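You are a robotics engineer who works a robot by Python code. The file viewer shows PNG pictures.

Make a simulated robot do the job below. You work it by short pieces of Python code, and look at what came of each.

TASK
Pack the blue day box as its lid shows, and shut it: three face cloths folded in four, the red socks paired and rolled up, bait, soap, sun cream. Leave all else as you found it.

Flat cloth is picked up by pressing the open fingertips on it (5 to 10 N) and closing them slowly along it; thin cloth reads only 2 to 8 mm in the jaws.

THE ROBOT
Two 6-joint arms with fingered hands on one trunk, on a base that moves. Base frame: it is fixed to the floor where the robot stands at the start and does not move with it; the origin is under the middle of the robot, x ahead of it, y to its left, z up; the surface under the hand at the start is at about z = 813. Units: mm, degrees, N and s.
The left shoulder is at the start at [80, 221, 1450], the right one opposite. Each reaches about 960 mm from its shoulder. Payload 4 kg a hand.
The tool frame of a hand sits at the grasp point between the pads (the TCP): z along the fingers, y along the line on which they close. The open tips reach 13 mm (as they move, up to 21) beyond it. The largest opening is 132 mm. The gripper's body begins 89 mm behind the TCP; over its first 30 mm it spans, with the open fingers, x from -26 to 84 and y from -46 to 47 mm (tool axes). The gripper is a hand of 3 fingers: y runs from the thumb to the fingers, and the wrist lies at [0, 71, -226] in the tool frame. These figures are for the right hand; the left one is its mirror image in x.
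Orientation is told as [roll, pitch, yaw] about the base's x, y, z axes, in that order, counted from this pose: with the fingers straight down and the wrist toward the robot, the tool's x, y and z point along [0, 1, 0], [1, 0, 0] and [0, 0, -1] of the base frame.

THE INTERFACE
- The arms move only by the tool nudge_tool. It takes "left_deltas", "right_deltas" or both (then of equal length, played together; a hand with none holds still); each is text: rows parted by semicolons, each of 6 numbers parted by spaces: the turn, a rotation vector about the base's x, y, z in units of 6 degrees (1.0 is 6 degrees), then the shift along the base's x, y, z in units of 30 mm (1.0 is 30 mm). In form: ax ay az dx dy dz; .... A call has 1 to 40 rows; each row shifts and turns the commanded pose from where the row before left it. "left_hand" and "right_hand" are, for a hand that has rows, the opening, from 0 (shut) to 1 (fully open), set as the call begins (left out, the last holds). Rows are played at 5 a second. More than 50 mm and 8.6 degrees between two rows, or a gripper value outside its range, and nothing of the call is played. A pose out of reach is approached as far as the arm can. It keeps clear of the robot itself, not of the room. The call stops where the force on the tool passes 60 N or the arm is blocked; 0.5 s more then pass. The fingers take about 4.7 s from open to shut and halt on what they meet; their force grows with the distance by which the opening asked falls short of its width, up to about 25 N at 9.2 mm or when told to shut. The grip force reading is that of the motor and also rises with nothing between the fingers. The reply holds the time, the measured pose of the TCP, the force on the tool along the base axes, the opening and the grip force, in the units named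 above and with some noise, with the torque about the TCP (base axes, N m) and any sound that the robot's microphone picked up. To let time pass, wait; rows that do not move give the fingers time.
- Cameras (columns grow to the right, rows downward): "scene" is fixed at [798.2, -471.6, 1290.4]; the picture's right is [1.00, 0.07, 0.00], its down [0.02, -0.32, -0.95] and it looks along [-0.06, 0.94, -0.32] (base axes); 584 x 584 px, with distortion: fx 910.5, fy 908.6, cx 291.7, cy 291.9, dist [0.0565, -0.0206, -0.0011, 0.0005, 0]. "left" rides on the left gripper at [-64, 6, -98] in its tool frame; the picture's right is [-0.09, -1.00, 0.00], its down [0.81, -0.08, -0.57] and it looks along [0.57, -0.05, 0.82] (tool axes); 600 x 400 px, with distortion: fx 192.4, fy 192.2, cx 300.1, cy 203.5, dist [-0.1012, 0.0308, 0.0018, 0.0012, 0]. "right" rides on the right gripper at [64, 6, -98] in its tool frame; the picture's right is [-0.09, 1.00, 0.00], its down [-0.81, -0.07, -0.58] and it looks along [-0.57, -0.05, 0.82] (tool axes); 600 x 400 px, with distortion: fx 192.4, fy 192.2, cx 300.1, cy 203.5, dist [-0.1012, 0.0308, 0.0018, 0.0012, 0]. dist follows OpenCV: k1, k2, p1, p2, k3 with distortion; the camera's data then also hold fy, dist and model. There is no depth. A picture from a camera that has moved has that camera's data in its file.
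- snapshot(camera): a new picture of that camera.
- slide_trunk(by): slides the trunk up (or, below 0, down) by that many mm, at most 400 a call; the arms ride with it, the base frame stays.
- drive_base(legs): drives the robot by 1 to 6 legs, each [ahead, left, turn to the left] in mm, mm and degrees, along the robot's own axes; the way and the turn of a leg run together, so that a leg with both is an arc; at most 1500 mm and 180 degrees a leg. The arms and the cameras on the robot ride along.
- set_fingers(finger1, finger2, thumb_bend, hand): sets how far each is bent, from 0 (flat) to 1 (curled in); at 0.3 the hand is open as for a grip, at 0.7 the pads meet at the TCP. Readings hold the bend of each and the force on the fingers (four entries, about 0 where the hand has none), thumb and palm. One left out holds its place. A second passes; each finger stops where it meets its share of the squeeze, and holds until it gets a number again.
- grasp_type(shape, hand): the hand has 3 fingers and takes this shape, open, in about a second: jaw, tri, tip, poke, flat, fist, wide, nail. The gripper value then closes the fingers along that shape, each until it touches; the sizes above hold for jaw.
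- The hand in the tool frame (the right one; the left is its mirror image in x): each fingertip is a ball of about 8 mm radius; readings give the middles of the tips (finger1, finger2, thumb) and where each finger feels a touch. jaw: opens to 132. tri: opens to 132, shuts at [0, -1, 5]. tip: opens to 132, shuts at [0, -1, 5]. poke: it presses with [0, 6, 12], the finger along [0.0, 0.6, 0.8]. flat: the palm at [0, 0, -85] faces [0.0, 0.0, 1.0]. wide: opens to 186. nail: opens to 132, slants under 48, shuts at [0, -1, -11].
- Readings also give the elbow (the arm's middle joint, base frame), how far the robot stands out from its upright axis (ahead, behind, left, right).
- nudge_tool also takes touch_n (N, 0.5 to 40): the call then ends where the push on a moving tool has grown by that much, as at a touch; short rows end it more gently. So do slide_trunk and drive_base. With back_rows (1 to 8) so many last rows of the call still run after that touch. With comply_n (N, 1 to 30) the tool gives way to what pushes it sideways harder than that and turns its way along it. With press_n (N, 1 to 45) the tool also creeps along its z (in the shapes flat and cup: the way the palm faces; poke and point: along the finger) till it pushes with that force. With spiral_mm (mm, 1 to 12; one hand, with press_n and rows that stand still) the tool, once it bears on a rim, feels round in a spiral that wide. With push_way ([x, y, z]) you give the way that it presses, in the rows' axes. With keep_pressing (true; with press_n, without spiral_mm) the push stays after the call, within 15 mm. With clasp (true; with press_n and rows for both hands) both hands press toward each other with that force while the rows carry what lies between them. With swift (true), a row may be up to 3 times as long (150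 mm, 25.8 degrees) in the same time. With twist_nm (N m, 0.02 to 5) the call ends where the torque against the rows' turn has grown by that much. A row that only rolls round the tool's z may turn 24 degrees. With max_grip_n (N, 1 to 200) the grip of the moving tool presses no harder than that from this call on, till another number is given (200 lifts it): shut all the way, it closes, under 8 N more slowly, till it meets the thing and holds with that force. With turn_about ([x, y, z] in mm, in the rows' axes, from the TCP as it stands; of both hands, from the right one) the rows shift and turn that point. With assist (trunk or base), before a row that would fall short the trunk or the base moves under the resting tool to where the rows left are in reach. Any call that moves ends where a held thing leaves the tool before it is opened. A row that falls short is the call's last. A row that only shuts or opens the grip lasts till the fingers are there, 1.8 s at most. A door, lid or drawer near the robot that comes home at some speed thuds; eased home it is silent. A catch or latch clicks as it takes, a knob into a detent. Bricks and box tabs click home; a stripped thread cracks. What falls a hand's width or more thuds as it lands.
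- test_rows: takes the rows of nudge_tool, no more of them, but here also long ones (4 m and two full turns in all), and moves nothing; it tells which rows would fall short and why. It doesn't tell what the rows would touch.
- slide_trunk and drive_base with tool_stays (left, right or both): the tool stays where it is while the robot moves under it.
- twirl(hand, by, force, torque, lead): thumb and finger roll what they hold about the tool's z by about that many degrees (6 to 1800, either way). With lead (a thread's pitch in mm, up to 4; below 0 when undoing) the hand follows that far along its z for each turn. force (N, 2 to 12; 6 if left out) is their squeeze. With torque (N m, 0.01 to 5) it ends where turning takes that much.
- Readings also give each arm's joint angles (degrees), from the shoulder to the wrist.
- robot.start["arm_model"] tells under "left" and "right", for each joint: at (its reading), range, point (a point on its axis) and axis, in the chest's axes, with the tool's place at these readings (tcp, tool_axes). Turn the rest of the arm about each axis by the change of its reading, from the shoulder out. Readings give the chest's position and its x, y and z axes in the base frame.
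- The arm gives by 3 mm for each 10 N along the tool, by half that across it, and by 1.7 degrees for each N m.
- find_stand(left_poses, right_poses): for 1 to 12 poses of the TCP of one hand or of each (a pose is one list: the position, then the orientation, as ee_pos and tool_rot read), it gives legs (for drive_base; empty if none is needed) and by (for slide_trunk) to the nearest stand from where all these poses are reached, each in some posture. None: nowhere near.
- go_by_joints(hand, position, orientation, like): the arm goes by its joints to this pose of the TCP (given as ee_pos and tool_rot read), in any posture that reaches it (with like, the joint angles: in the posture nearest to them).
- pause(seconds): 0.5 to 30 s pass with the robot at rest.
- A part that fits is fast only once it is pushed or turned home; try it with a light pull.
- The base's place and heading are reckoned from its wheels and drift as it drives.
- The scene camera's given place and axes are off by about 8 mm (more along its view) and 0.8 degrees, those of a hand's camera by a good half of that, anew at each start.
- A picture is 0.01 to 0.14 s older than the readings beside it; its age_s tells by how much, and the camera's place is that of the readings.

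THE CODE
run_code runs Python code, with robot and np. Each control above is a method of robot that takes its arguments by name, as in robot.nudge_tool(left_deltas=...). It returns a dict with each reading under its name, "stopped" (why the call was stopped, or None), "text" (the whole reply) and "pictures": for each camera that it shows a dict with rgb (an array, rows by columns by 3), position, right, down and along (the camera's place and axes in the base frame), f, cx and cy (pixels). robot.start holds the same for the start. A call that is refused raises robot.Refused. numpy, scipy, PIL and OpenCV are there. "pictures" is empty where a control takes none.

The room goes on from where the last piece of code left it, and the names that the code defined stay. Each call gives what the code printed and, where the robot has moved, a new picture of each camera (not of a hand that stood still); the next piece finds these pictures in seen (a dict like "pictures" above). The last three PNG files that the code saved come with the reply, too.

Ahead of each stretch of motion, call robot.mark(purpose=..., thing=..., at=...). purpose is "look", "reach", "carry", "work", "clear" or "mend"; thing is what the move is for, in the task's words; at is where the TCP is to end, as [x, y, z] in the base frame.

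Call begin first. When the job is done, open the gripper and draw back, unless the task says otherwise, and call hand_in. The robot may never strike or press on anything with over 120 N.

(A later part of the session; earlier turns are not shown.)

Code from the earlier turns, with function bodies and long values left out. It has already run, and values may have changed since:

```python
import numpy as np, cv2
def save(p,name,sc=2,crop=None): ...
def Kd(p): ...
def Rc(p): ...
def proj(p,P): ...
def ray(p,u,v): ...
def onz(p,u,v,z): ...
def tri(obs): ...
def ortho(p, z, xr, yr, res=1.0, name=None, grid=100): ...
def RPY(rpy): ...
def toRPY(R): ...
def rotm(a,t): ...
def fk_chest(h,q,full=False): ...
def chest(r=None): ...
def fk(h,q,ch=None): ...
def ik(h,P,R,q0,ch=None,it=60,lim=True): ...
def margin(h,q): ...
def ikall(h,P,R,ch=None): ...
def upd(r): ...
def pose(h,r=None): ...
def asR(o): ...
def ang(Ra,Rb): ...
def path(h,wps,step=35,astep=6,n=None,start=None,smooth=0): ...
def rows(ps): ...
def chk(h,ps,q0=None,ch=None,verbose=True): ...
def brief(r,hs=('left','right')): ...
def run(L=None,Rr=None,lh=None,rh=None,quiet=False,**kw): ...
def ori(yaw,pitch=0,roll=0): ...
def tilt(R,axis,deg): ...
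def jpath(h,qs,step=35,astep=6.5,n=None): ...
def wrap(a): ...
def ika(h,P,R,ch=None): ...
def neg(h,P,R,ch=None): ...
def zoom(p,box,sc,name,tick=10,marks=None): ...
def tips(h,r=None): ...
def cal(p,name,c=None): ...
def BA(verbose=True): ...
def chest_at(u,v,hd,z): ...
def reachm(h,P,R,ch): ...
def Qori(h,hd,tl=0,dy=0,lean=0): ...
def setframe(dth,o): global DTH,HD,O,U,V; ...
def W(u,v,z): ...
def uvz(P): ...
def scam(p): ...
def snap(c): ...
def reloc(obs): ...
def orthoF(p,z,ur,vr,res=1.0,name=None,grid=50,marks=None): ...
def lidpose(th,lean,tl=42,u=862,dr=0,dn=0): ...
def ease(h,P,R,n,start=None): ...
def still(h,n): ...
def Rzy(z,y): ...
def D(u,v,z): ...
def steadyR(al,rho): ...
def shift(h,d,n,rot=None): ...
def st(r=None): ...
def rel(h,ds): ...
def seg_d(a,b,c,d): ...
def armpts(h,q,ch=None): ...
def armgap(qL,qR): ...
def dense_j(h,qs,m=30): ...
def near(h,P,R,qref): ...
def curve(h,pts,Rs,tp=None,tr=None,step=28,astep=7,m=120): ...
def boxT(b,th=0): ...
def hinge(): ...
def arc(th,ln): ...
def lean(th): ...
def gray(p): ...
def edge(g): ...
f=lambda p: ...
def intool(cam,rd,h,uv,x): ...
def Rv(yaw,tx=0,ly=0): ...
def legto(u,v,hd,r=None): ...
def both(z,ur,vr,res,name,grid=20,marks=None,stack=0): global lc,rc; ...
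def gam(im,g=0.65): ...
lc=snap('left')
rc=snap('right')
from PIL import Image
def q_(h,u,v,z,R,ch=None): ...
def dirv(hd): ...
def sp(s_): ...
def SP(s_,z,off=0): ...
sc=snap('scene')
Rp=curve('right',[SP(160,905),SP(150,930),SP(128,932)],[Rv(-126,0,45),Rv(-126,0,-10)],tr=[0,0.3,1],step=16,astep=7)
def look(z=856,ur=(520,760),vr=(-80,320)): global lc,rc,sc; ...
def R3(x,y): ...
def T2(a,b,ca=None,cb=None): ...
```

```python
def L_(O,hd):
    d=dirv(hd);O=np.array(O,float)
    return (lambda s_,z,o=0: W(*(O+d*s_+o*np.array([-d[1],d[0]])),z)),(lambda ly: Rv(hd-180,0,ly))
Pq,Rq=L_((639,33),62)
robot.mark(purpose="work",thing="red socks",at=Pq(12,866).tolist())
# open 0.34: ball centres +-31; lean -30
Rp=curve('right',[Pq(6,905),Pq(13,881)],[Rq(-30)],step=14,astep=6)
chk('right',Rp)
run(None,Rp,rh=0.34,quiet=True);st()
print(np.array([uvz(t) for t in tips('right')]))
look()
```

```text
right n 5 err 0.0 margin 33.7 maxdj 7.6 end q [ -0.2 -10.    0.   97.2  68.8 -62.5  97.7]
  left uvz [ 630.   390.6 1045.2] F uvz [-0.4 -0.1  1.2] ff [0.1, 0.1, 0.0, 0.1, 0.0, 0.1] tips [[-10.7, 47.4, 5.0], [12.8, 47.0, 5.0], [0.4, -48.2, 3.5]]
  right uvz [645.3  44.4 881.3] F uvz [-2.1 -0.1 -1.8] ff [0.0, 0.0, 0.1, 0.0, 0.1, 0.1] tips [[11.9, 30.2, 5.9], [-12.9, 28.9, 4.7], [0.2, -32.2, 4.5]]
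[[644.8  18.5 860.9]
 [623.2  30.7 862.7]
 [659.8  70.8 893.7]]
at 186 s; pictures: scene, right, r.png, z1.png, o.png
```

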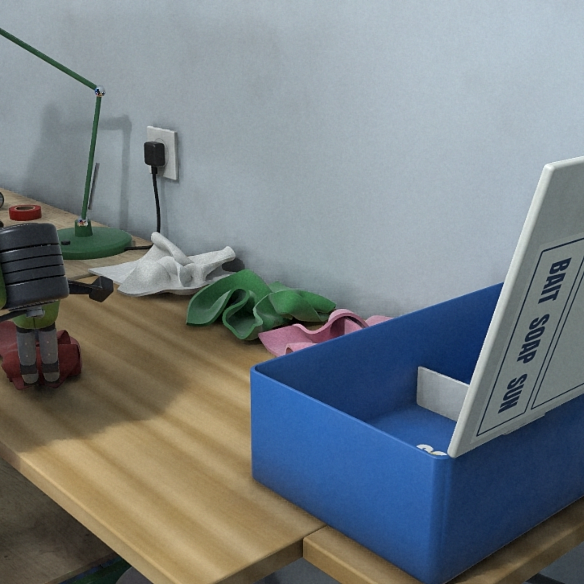

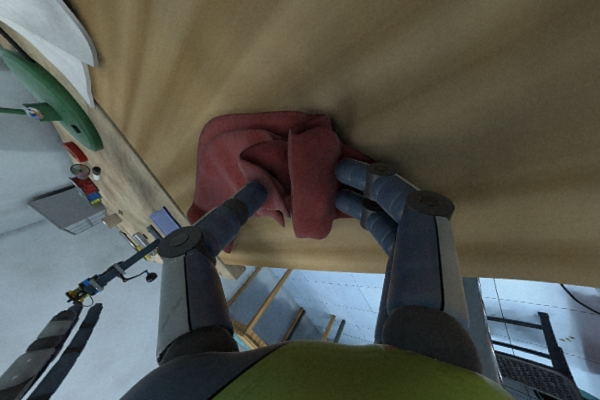

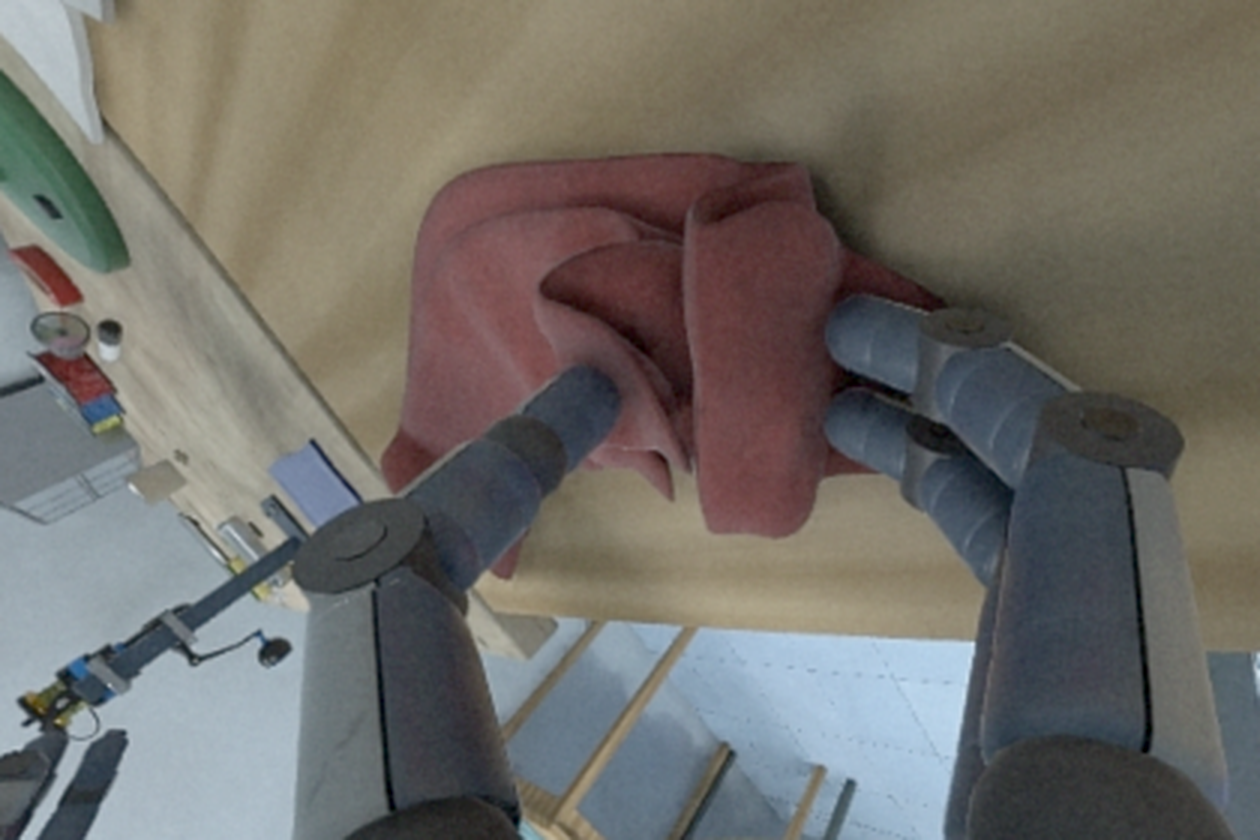

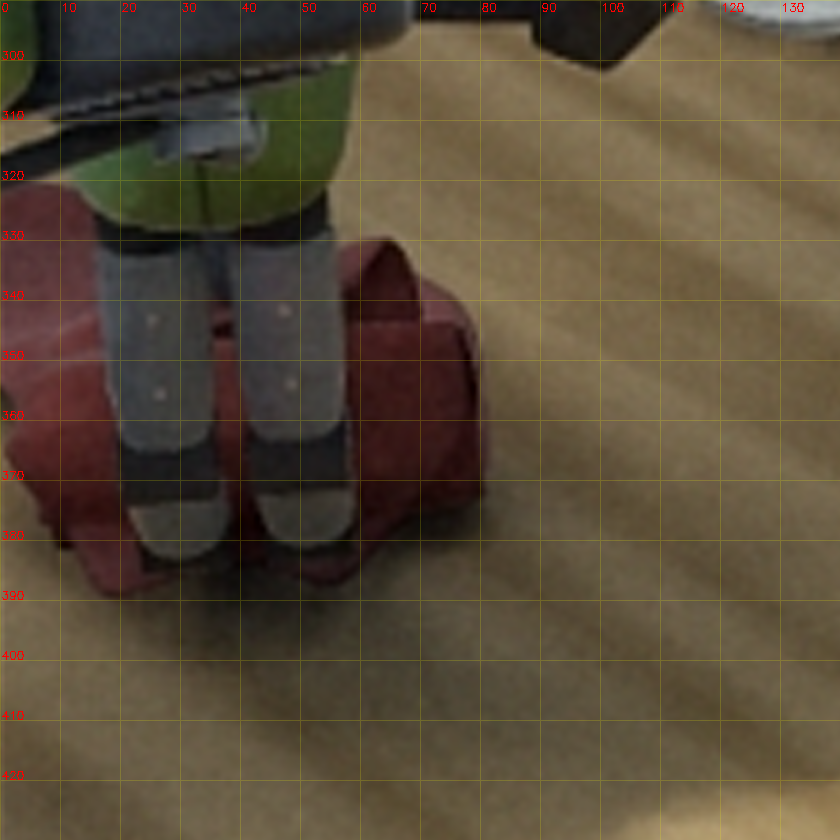

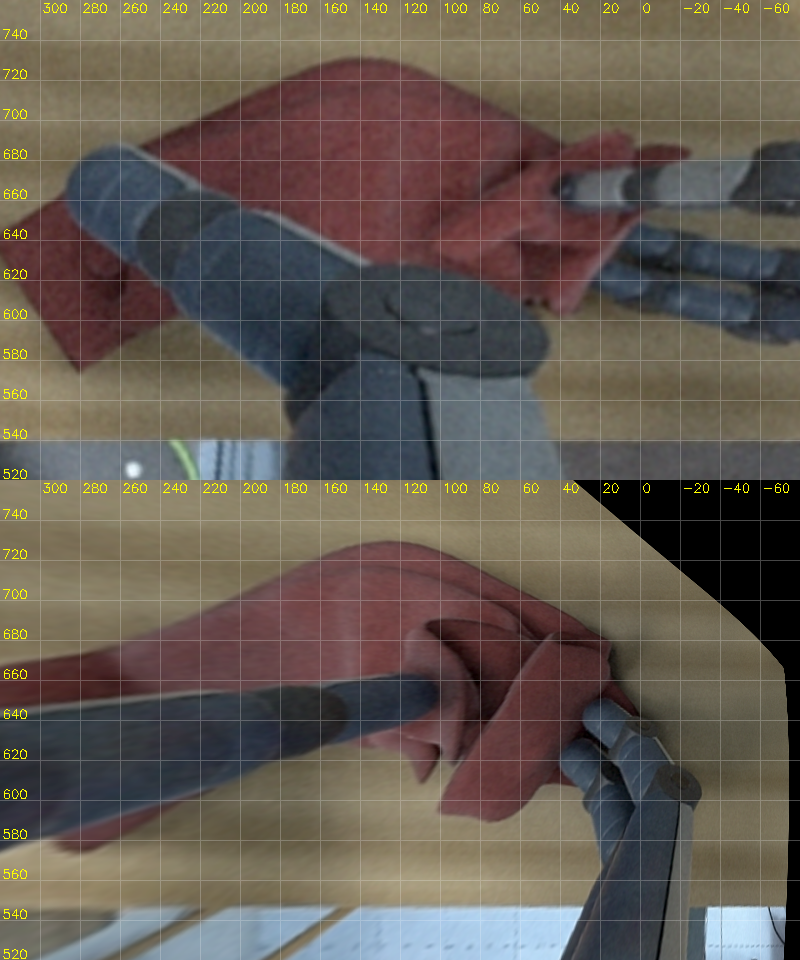

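```python
run(None,path('right',[(Pq(15,881),Rq(-30)),(Pq(20,869),Rq(-30))],n=7),rh=0.04,touch_n=10);st()
print(np.array([uvz(t) for t in tips('right')]))
rc=snap('right');Image.fromarray(gam(rc['rgb'][60:340,60:480])).resize((840,560),Image.LANCZOS).save('r0.png')
Rp=curve('right',[Pq(24,885),Pq(38,900),Pq(58,904),Pq(76,897),Pq(86,884)],[Rq(50)],step=12,astep=6.5)
chk('right',Rp)
```

```text
t 188.5 stopped: None
right pos [403.9, 505.1, 869.6] rot [0.1, 29.7, -70.6] F [-1.3, -3.9, 2.4] gap 10.0 grip 12.8 q [-1.4, -9.9, 0.0, 95.5, 69.2, -61.0, 96.4]
  left uvz [ 629.8  390.5 1045.2] F uvz [-0.6 -0.3  1. ] ff [0.0, 0.1, 0.1, 0.0, 0.0, 0.0] tips [[-10.7, 47.4, 5.0], [12.8, 47.0, 5.0], [0.4, -48.2, 3.5]]
  right uvz [647.8  50.7 869.6] F uvz [-3.6 -0.7  1.6] ff [0.0, 0.1, 0.0, 0.0, 0.0, 0.0] tips [[12.0, 10.4, 4.6], [-11.6, 9.1, 4.5], [0.2, -10.4, 2.3]]
[[655.3  39.1 860.5]
 [634.9  51.1 861.2]
 [652.8  59.6 872.8]]
right n 13 err 0.0 margin 18.9 maxdj 17.4 end q [-34.2  40.1   0.   34.6  -4.6 -83.8 153.1]
at 189 s; pictures: scene, right, r0.png
```

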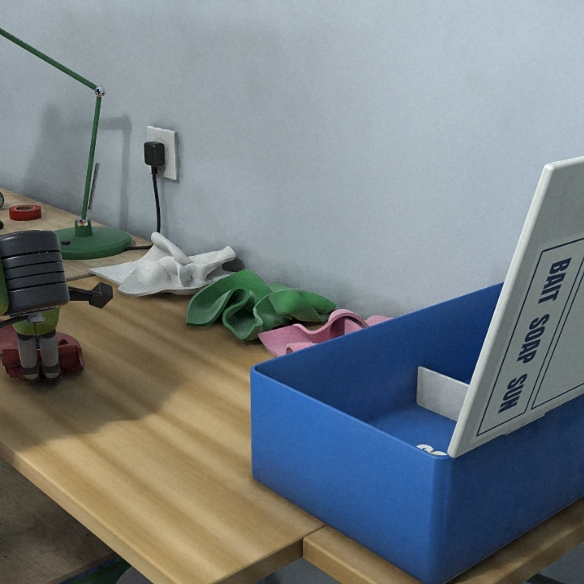

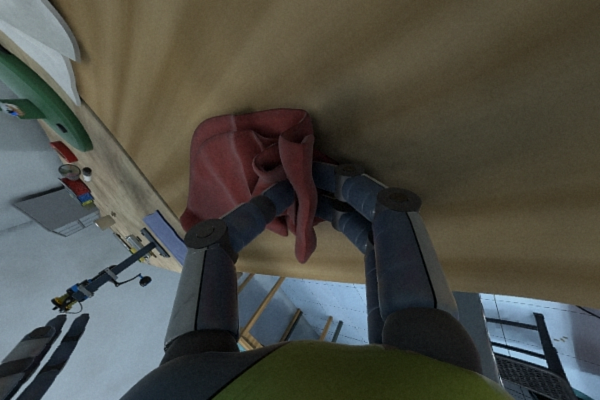

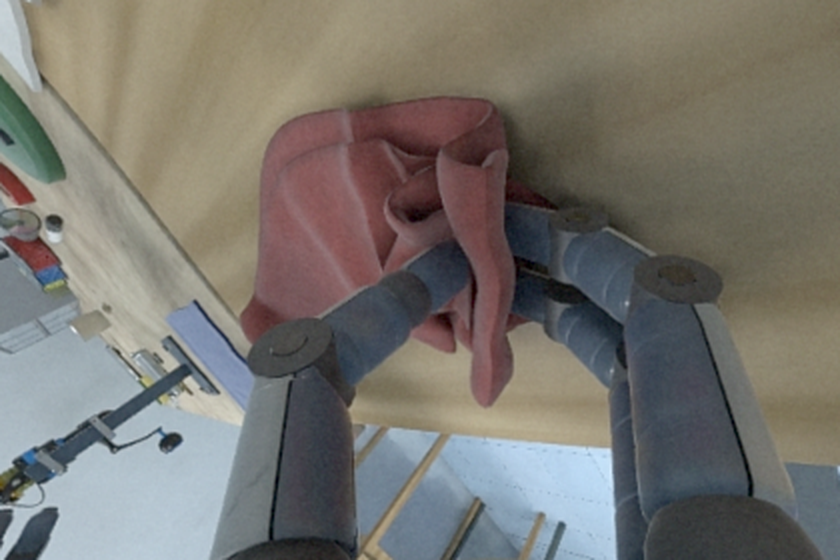

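```python
robot.mark(purpose="work",thing="red socks",at=Pq(84,884).tolist())
Rp=curve('right',[Pq(24,885),Pq(38,900),Pq(58,904),Pq(75,897),Pq(84,884)],[Rq(46)],step=12,astep=6)
run(None,Rp);st()
look()
```

```text
t 192.6 stopped: None
right pos [382.5, 565.8, 883.0] rot [-0.2, -45.9, -70.8] F [3.6, 3.6, 1.5] gap 4.8 grip 0.1 q [-33.6, 33.4, 0.0, 48.4, -2.7, -87.0, 152.1]
  left uvz [ 629.5  391.  1045.3] F uvz [-0.3 -0.3  1. ] ff [0.0, 0.0, 0.0, 0.0, 0.1, 0.0] tips [[-10.7, 47.4, 5.0], [12.8, 47.0, 5.0], [0.4, -48.2, 3.5]]
  right uvz [677.9 107.6 883. ] F uvz [5.3 0.8 0.7] ff [0.0, 0.0, 0.0, 0.1, 0.0, 0.0] tips [[12.3, 10.8, 5.0], [-12.4, 11.0, 6.1], [0.2, -12.0, 4.0]]
at 193 s; pictures: scene, right, r.png, z1.png, o.png
```

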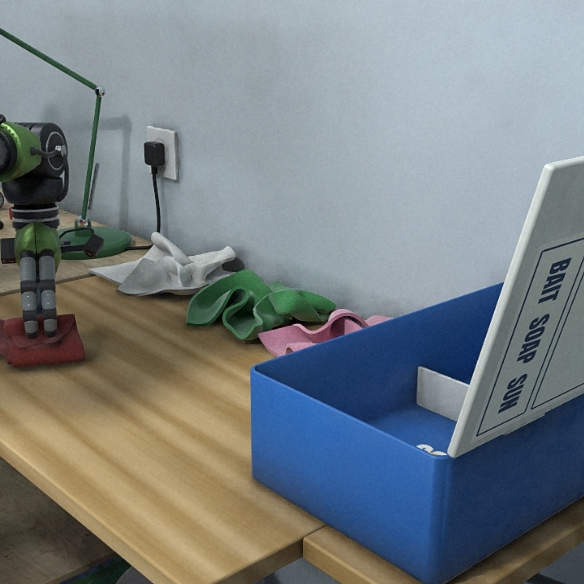

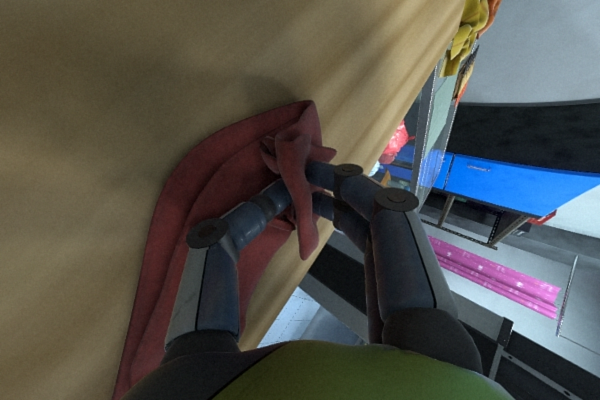

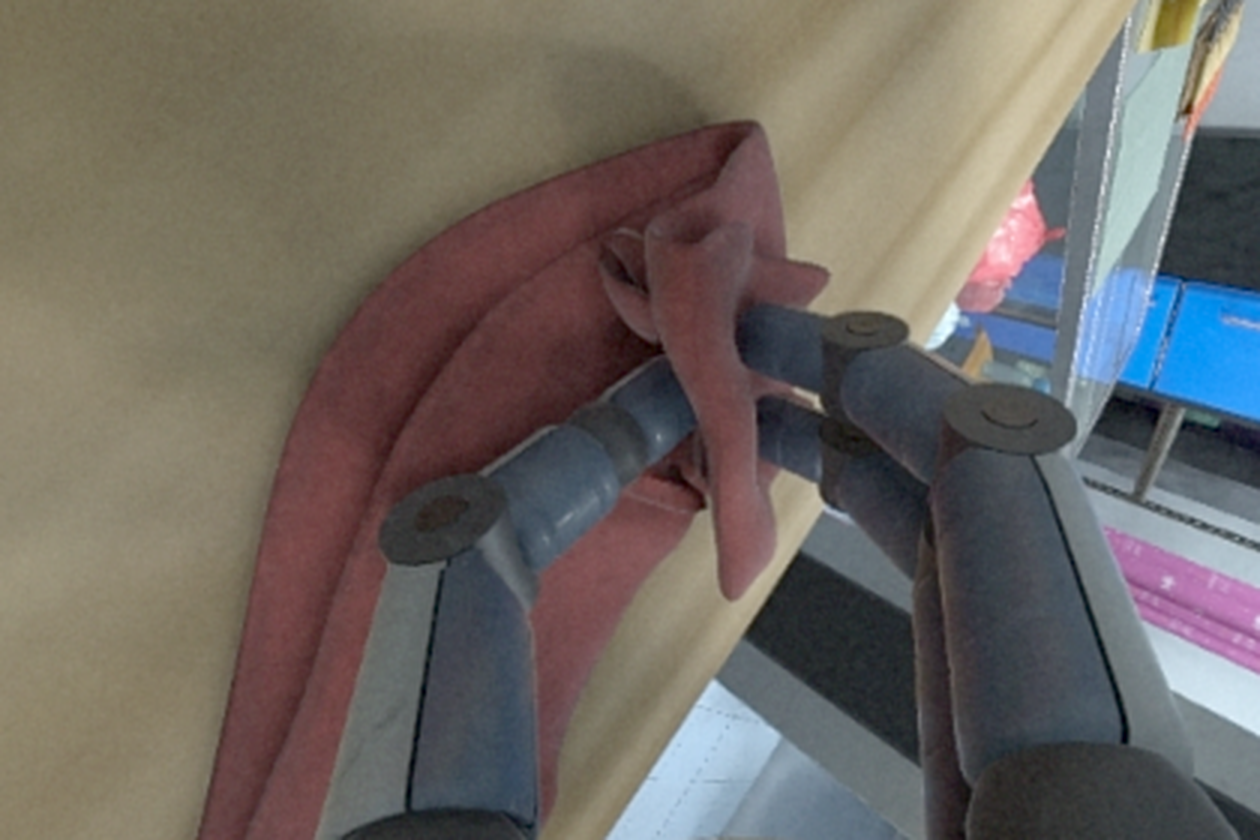

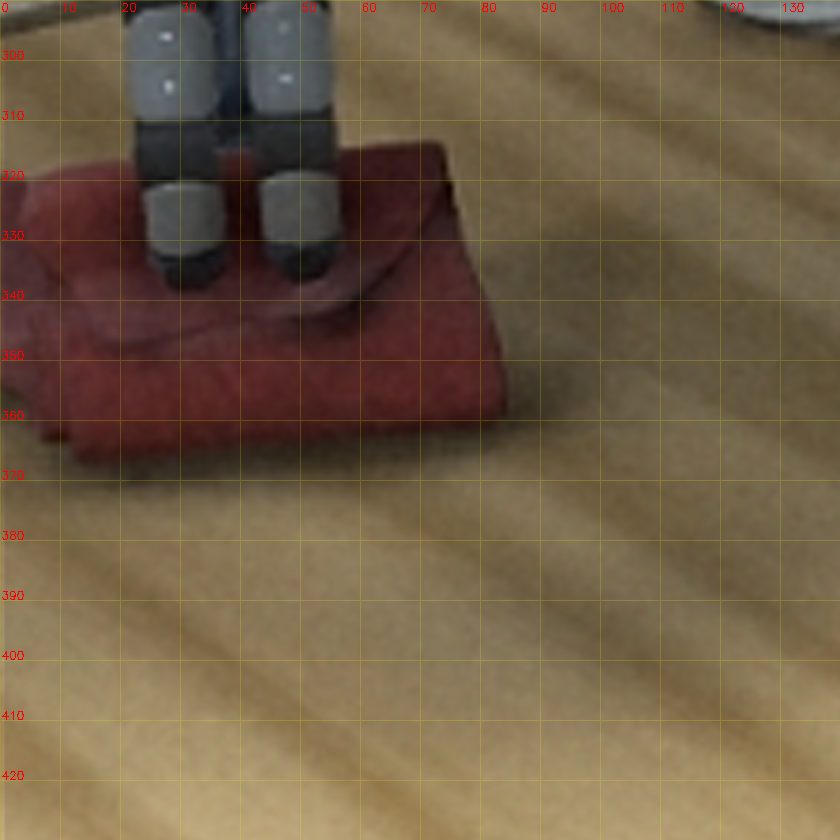

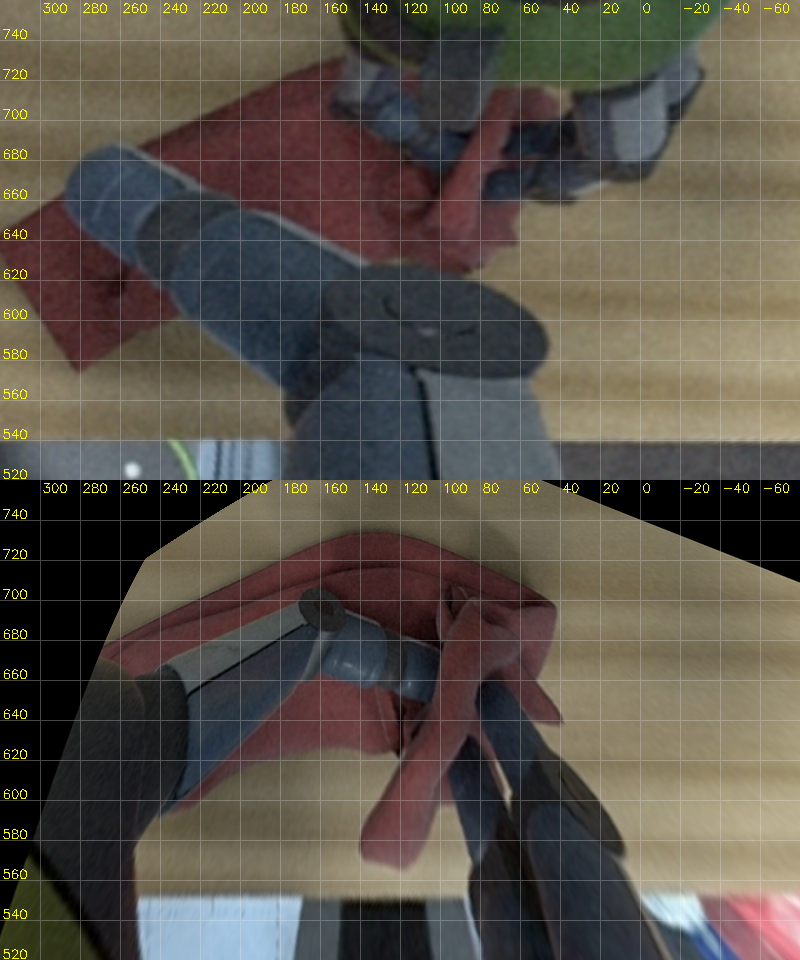

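```python
robot.mark(purpose="mend",thing="red socks",at=Pq(48,879).tolist())
Rp=curve('right',[Pq(72,888),Pq(55,886),Pq(46,879)],[Rq(50)],step=11,astep=6)
run(None,Rp,quiet=True);st()
look()
```

```text
left uvz [ 630.   391.3 1044.9] F uvz [-0.4 -0.3  1. ] ff [0.0, 0.1, 0.0, 0.1, 0.1, 0.0] tips [[-10.7, 47.4, 5.0], [12.8, 47.0, 5.0], [0.4, -48.2, 3.5]]
  right uvz [661.   73.9 879.2] F uvz [5.4 1.2 2.6] ff [0.0, 0.0, 0.0, 0.0, 0.0, 0.0] tips [[12.3, 10.8, 5.0], [-11.8, 11.0, 5.0], [0.2, -12.0, 4.0]]
at 195 s; pictures: scene, right, r.png, z1.png, o.png
```

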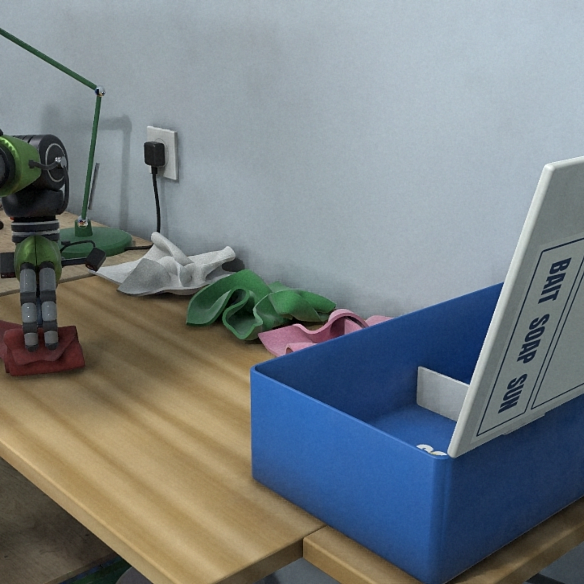

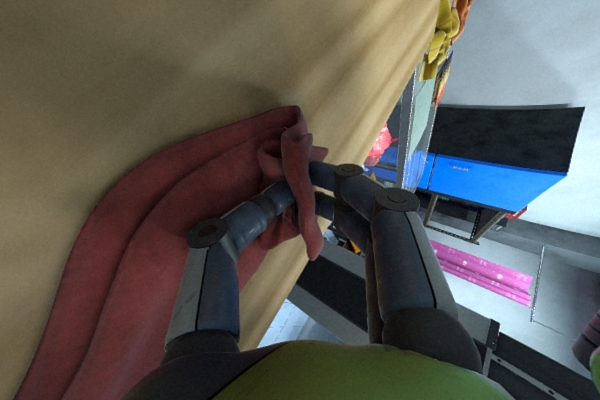

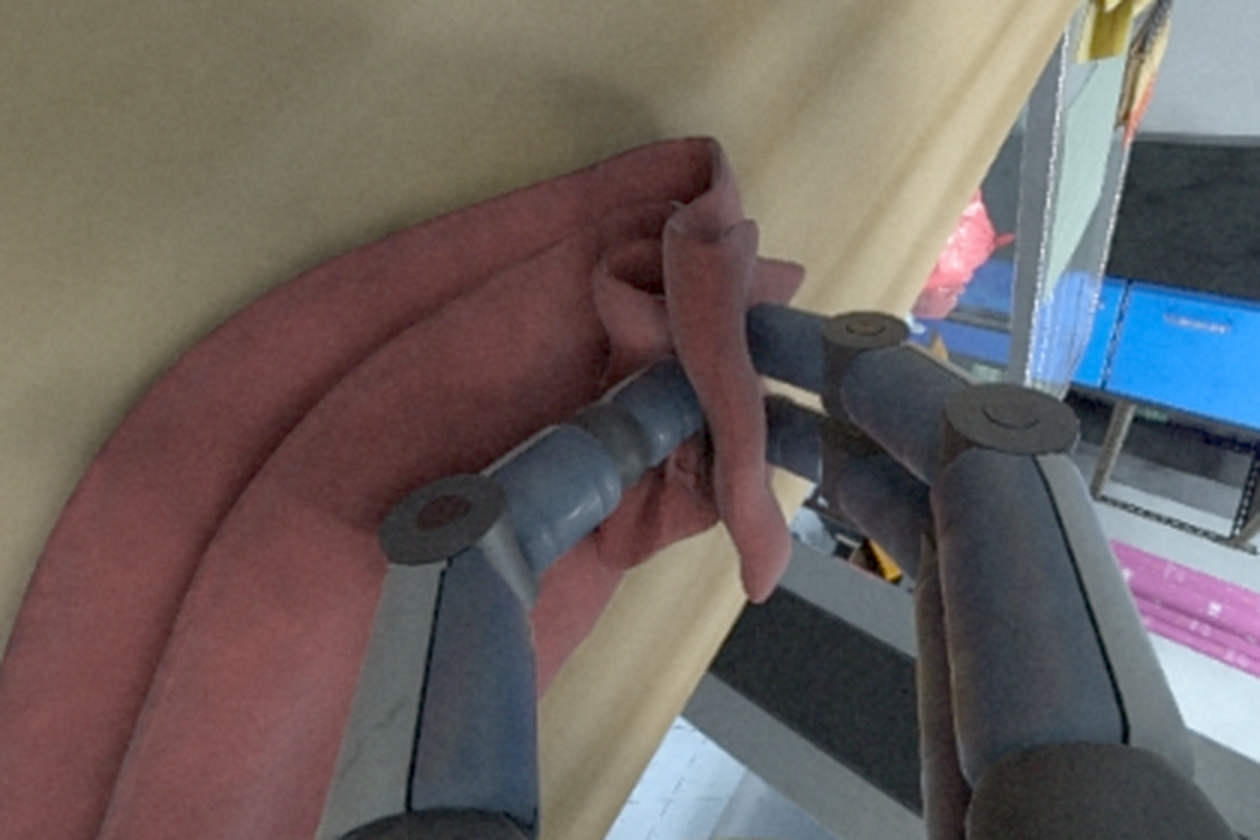

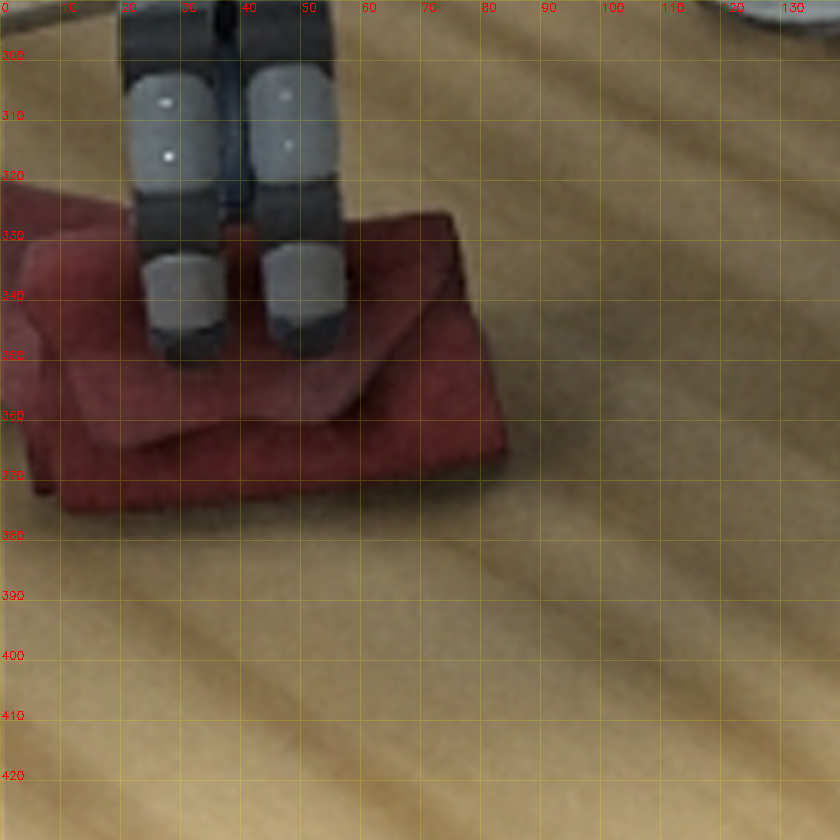

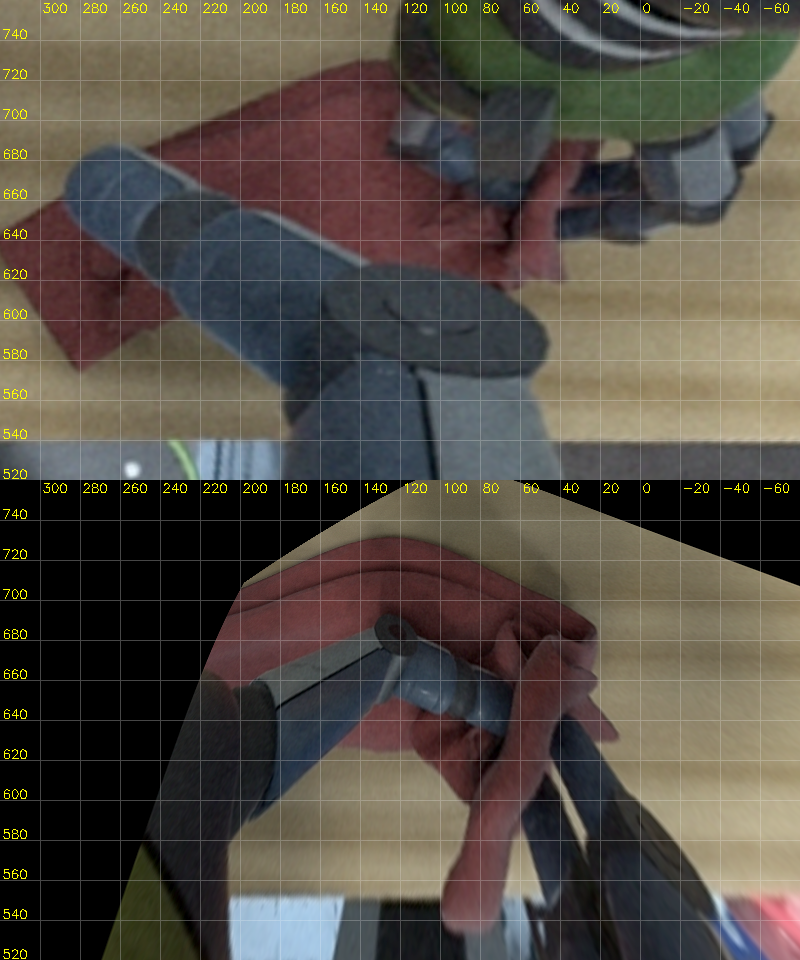

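```python
robot.mark(purpose="work",thing="red socks",at=Pq(22,868).tolist())
P0,R0=pose('right');y=R0[:,1];zt=R0[:,2]
ps=[(P0,R0),(P0+y*3,R0),(P0+y*6-zt*2,R0),(P0+y*7-zt*8,R0),(P0+y*6-zt*18,R0),(P0+y*5-zt*30,R0)]
run(None,ps,rh=0.15,quiet=True)
Rp=curve('right',[Pq(62,922),Pq(38,925),Pq(23,912)],[Rq(-4)],step=14,astep=7)
run(None,Rp,rh=0.27);st()
look()
```

```text
t 199.5 stopped: None
right pos [404.0, 507.4, 911.6] rot [3.8, 1.3, -70.9] F [0.4, -0.1, 0.1] gap 35.2 grip 0.1 q [-16.5, -3.0, 0.0, 106.3, 27.1, -71.6, 132.1]
  left uvz [ 629.8  390.6 1045.3] F uvz [-0.1  0.   1.5] ff [0.0, 0.0, 0.0, 0.0, 0.0, 0.0] tips [[-10.7, 47.4, 5.0], [12.8, 47.0, 5.0], [0.4, -48.2, 3.5]]
  right uvz [649.6  52.2 911.6] F uvz [ 0.4  0.6 -0.7] ff [0.0, 0.0, 0.1, 0.0, 0.0, 0.0] tips [[12.5, 26.5, 4.9], [-11.9, 25.6, 4.6], [0.2, -27.7, 3.7]]
at 199 s; pictures: scene, right, r.png, z1.png, o.png
```

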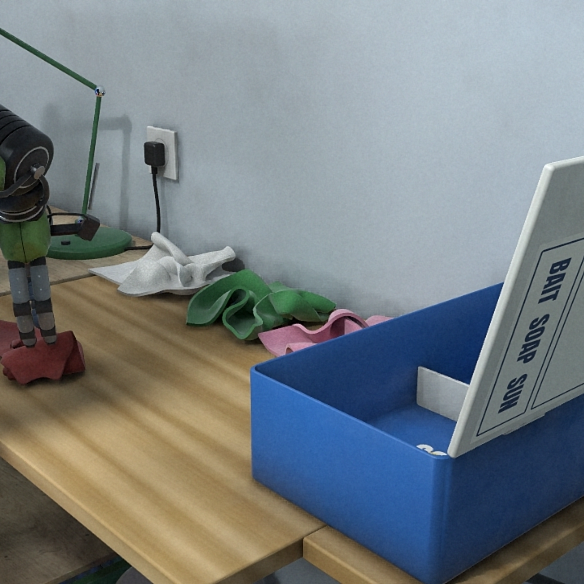

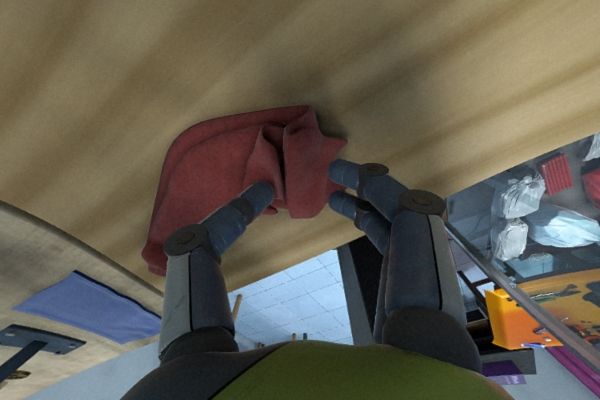

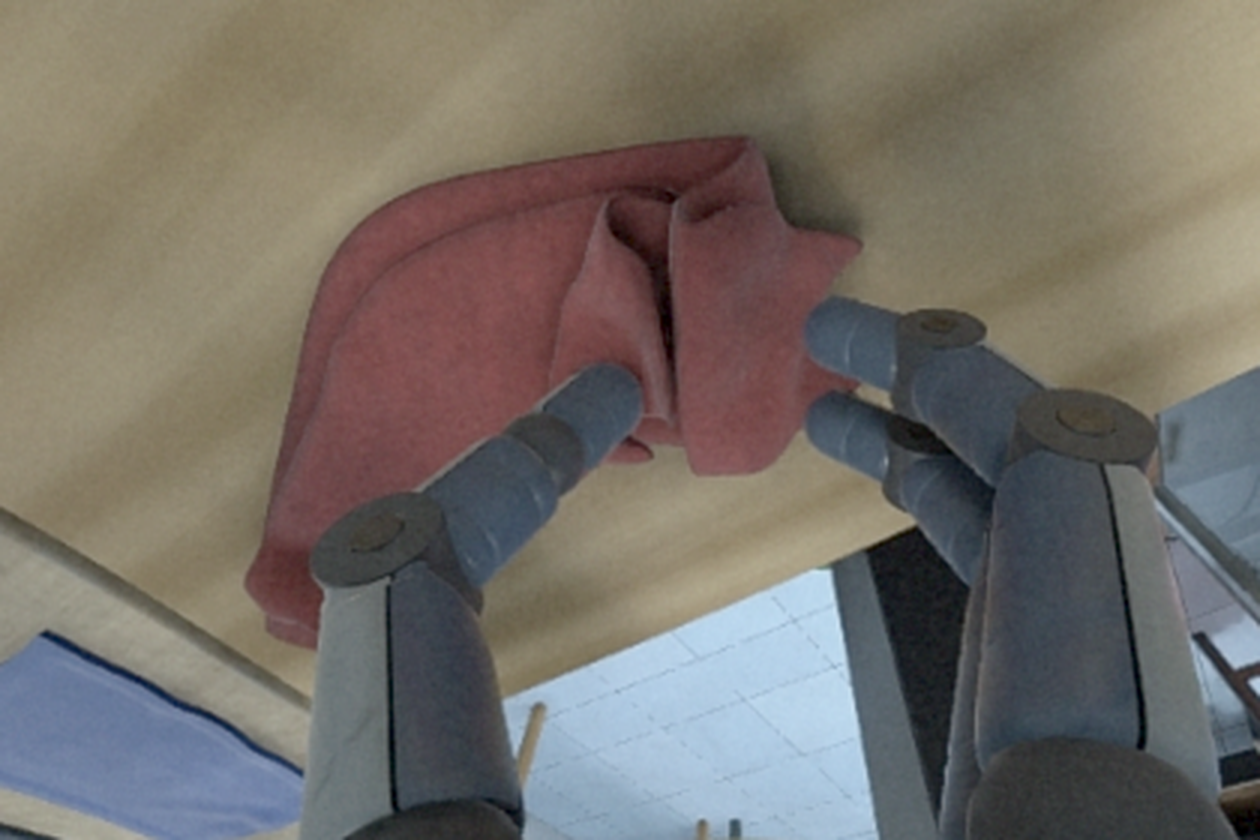

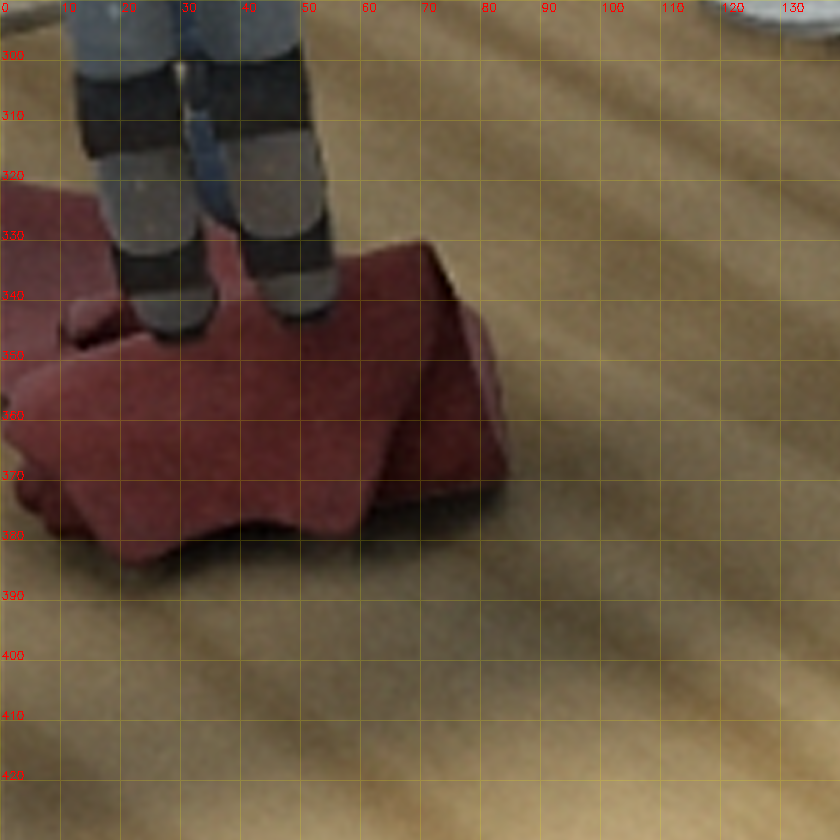

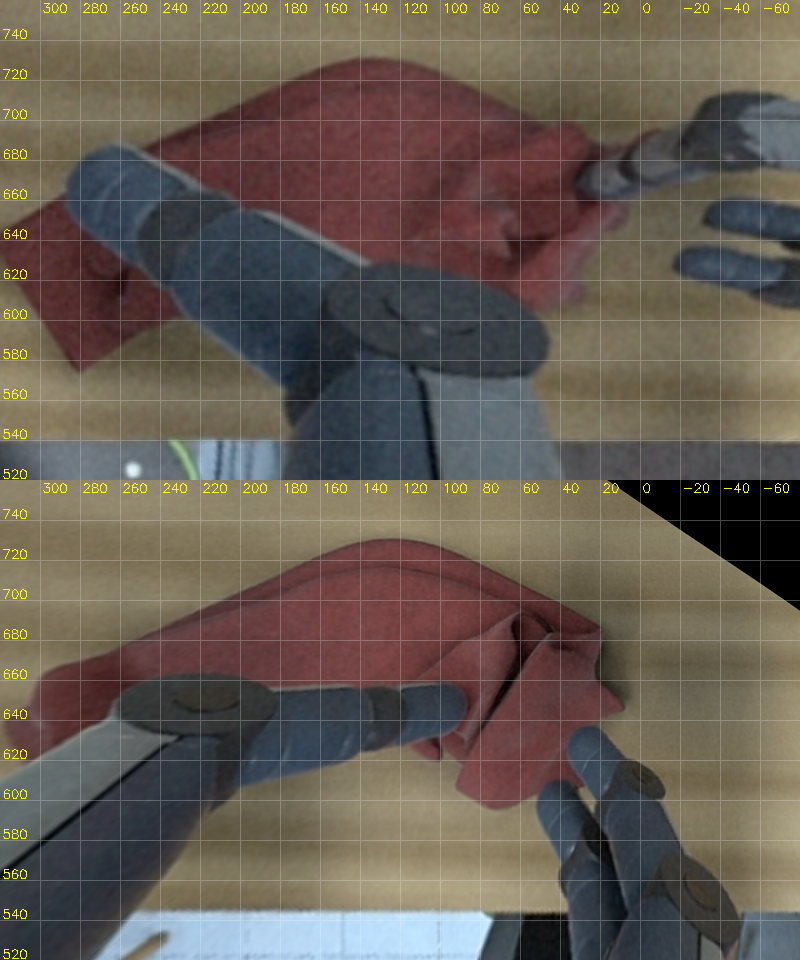

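```python
def LL_(O,hd):
    d=dirv(hd);O=np.array(O,float)
    return (lambda s_,z,o=0: W(*(O+d*s_+o*np.array([-d[1],d[0]])),z)),(lambda ly,tx=0: Rv(hd+180,tx,ly))
Pl,Rl=LL_((610,304),-65)
robot.mark(purpose="reach",thing="red socks",at=Pl(40,905).tolist())
Lp=curve('left',[W(628,320,985),Pl(40,905)],[Rl(0)],step=24,astep=5)
Rp=curve('right',[W(648,35,950),W(650,-70,990)],[Rv(-105,22,-10)],step=24,astep=5)
QL=chk('left',Lp);QR=chk('right',Rp)
run(Lp,Rp,lh=0.32);st()
def lookL(z=856,ur=(520,760),vr=(-40,360)):
    global rc,lc,sc
    lc=snap('left');Image.fromarray(gam(lc['rgb'][60:340,120:540])).resize((1260,840),Image.LANCZOS).save('l.png')
    sc=snap('scene')
    both(z,ur,vr,0.5,'o.png')
lookL()
```

```text
left n 8 err 0.0 margin 17.8 maxdj 65.1 end q [-28.3  -8.9   0.  106.7  -9.6 -94.9  71.6]
right n 8 err 163.7 margin 0.0 maxdj 43.0 end q [ -14.8   17.9    0.    90.4  -14.9 -108.5  168.8]
t 201.6 stopped: None
left pos [231.0, 637.1, 905.4] rot [0.0, 0.0, 162.2] F [-0.1, 1.2, 2.5] gap 42.2 grip 0.1 q [0.0, -5.8, 0.0, 108.6, 35.9, -84.5, 117.2]
right pos [493.4, 424.7, 990.8] rot [12.0, -10.2, -40.7] F [-0.4, 0.7, 0.0] gap 35.2 grip 0.0 q [-1.4, -1.6, 0.0, 119.6, 31.3, -105.2, 96.0]
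  left uvz [627.3 267.3 905.4] F uvz [-0.4  0.4  0.5] ff [0.1, 0.1, 0.0, 0.0, 0.0, 0.0] tips [[-11.6, 29.2, 6.4], [12.8, 28.4, 5.8], [-0.2, -30.3, 3.8]]
  right uvz [649.6 -69.6 990.8] F uvz [ 0.4  1.8 -0.8] ff [0.1, 0.1, 0.0, 0.1, 0.0, 0.0] tips [[12.5, 26.5, 4.9], [-11.9, 25.6, 4.6], [0.2, -27.7, 3.7]]
at 202 s; pictures: scene, right, left, l.png, o.png
```

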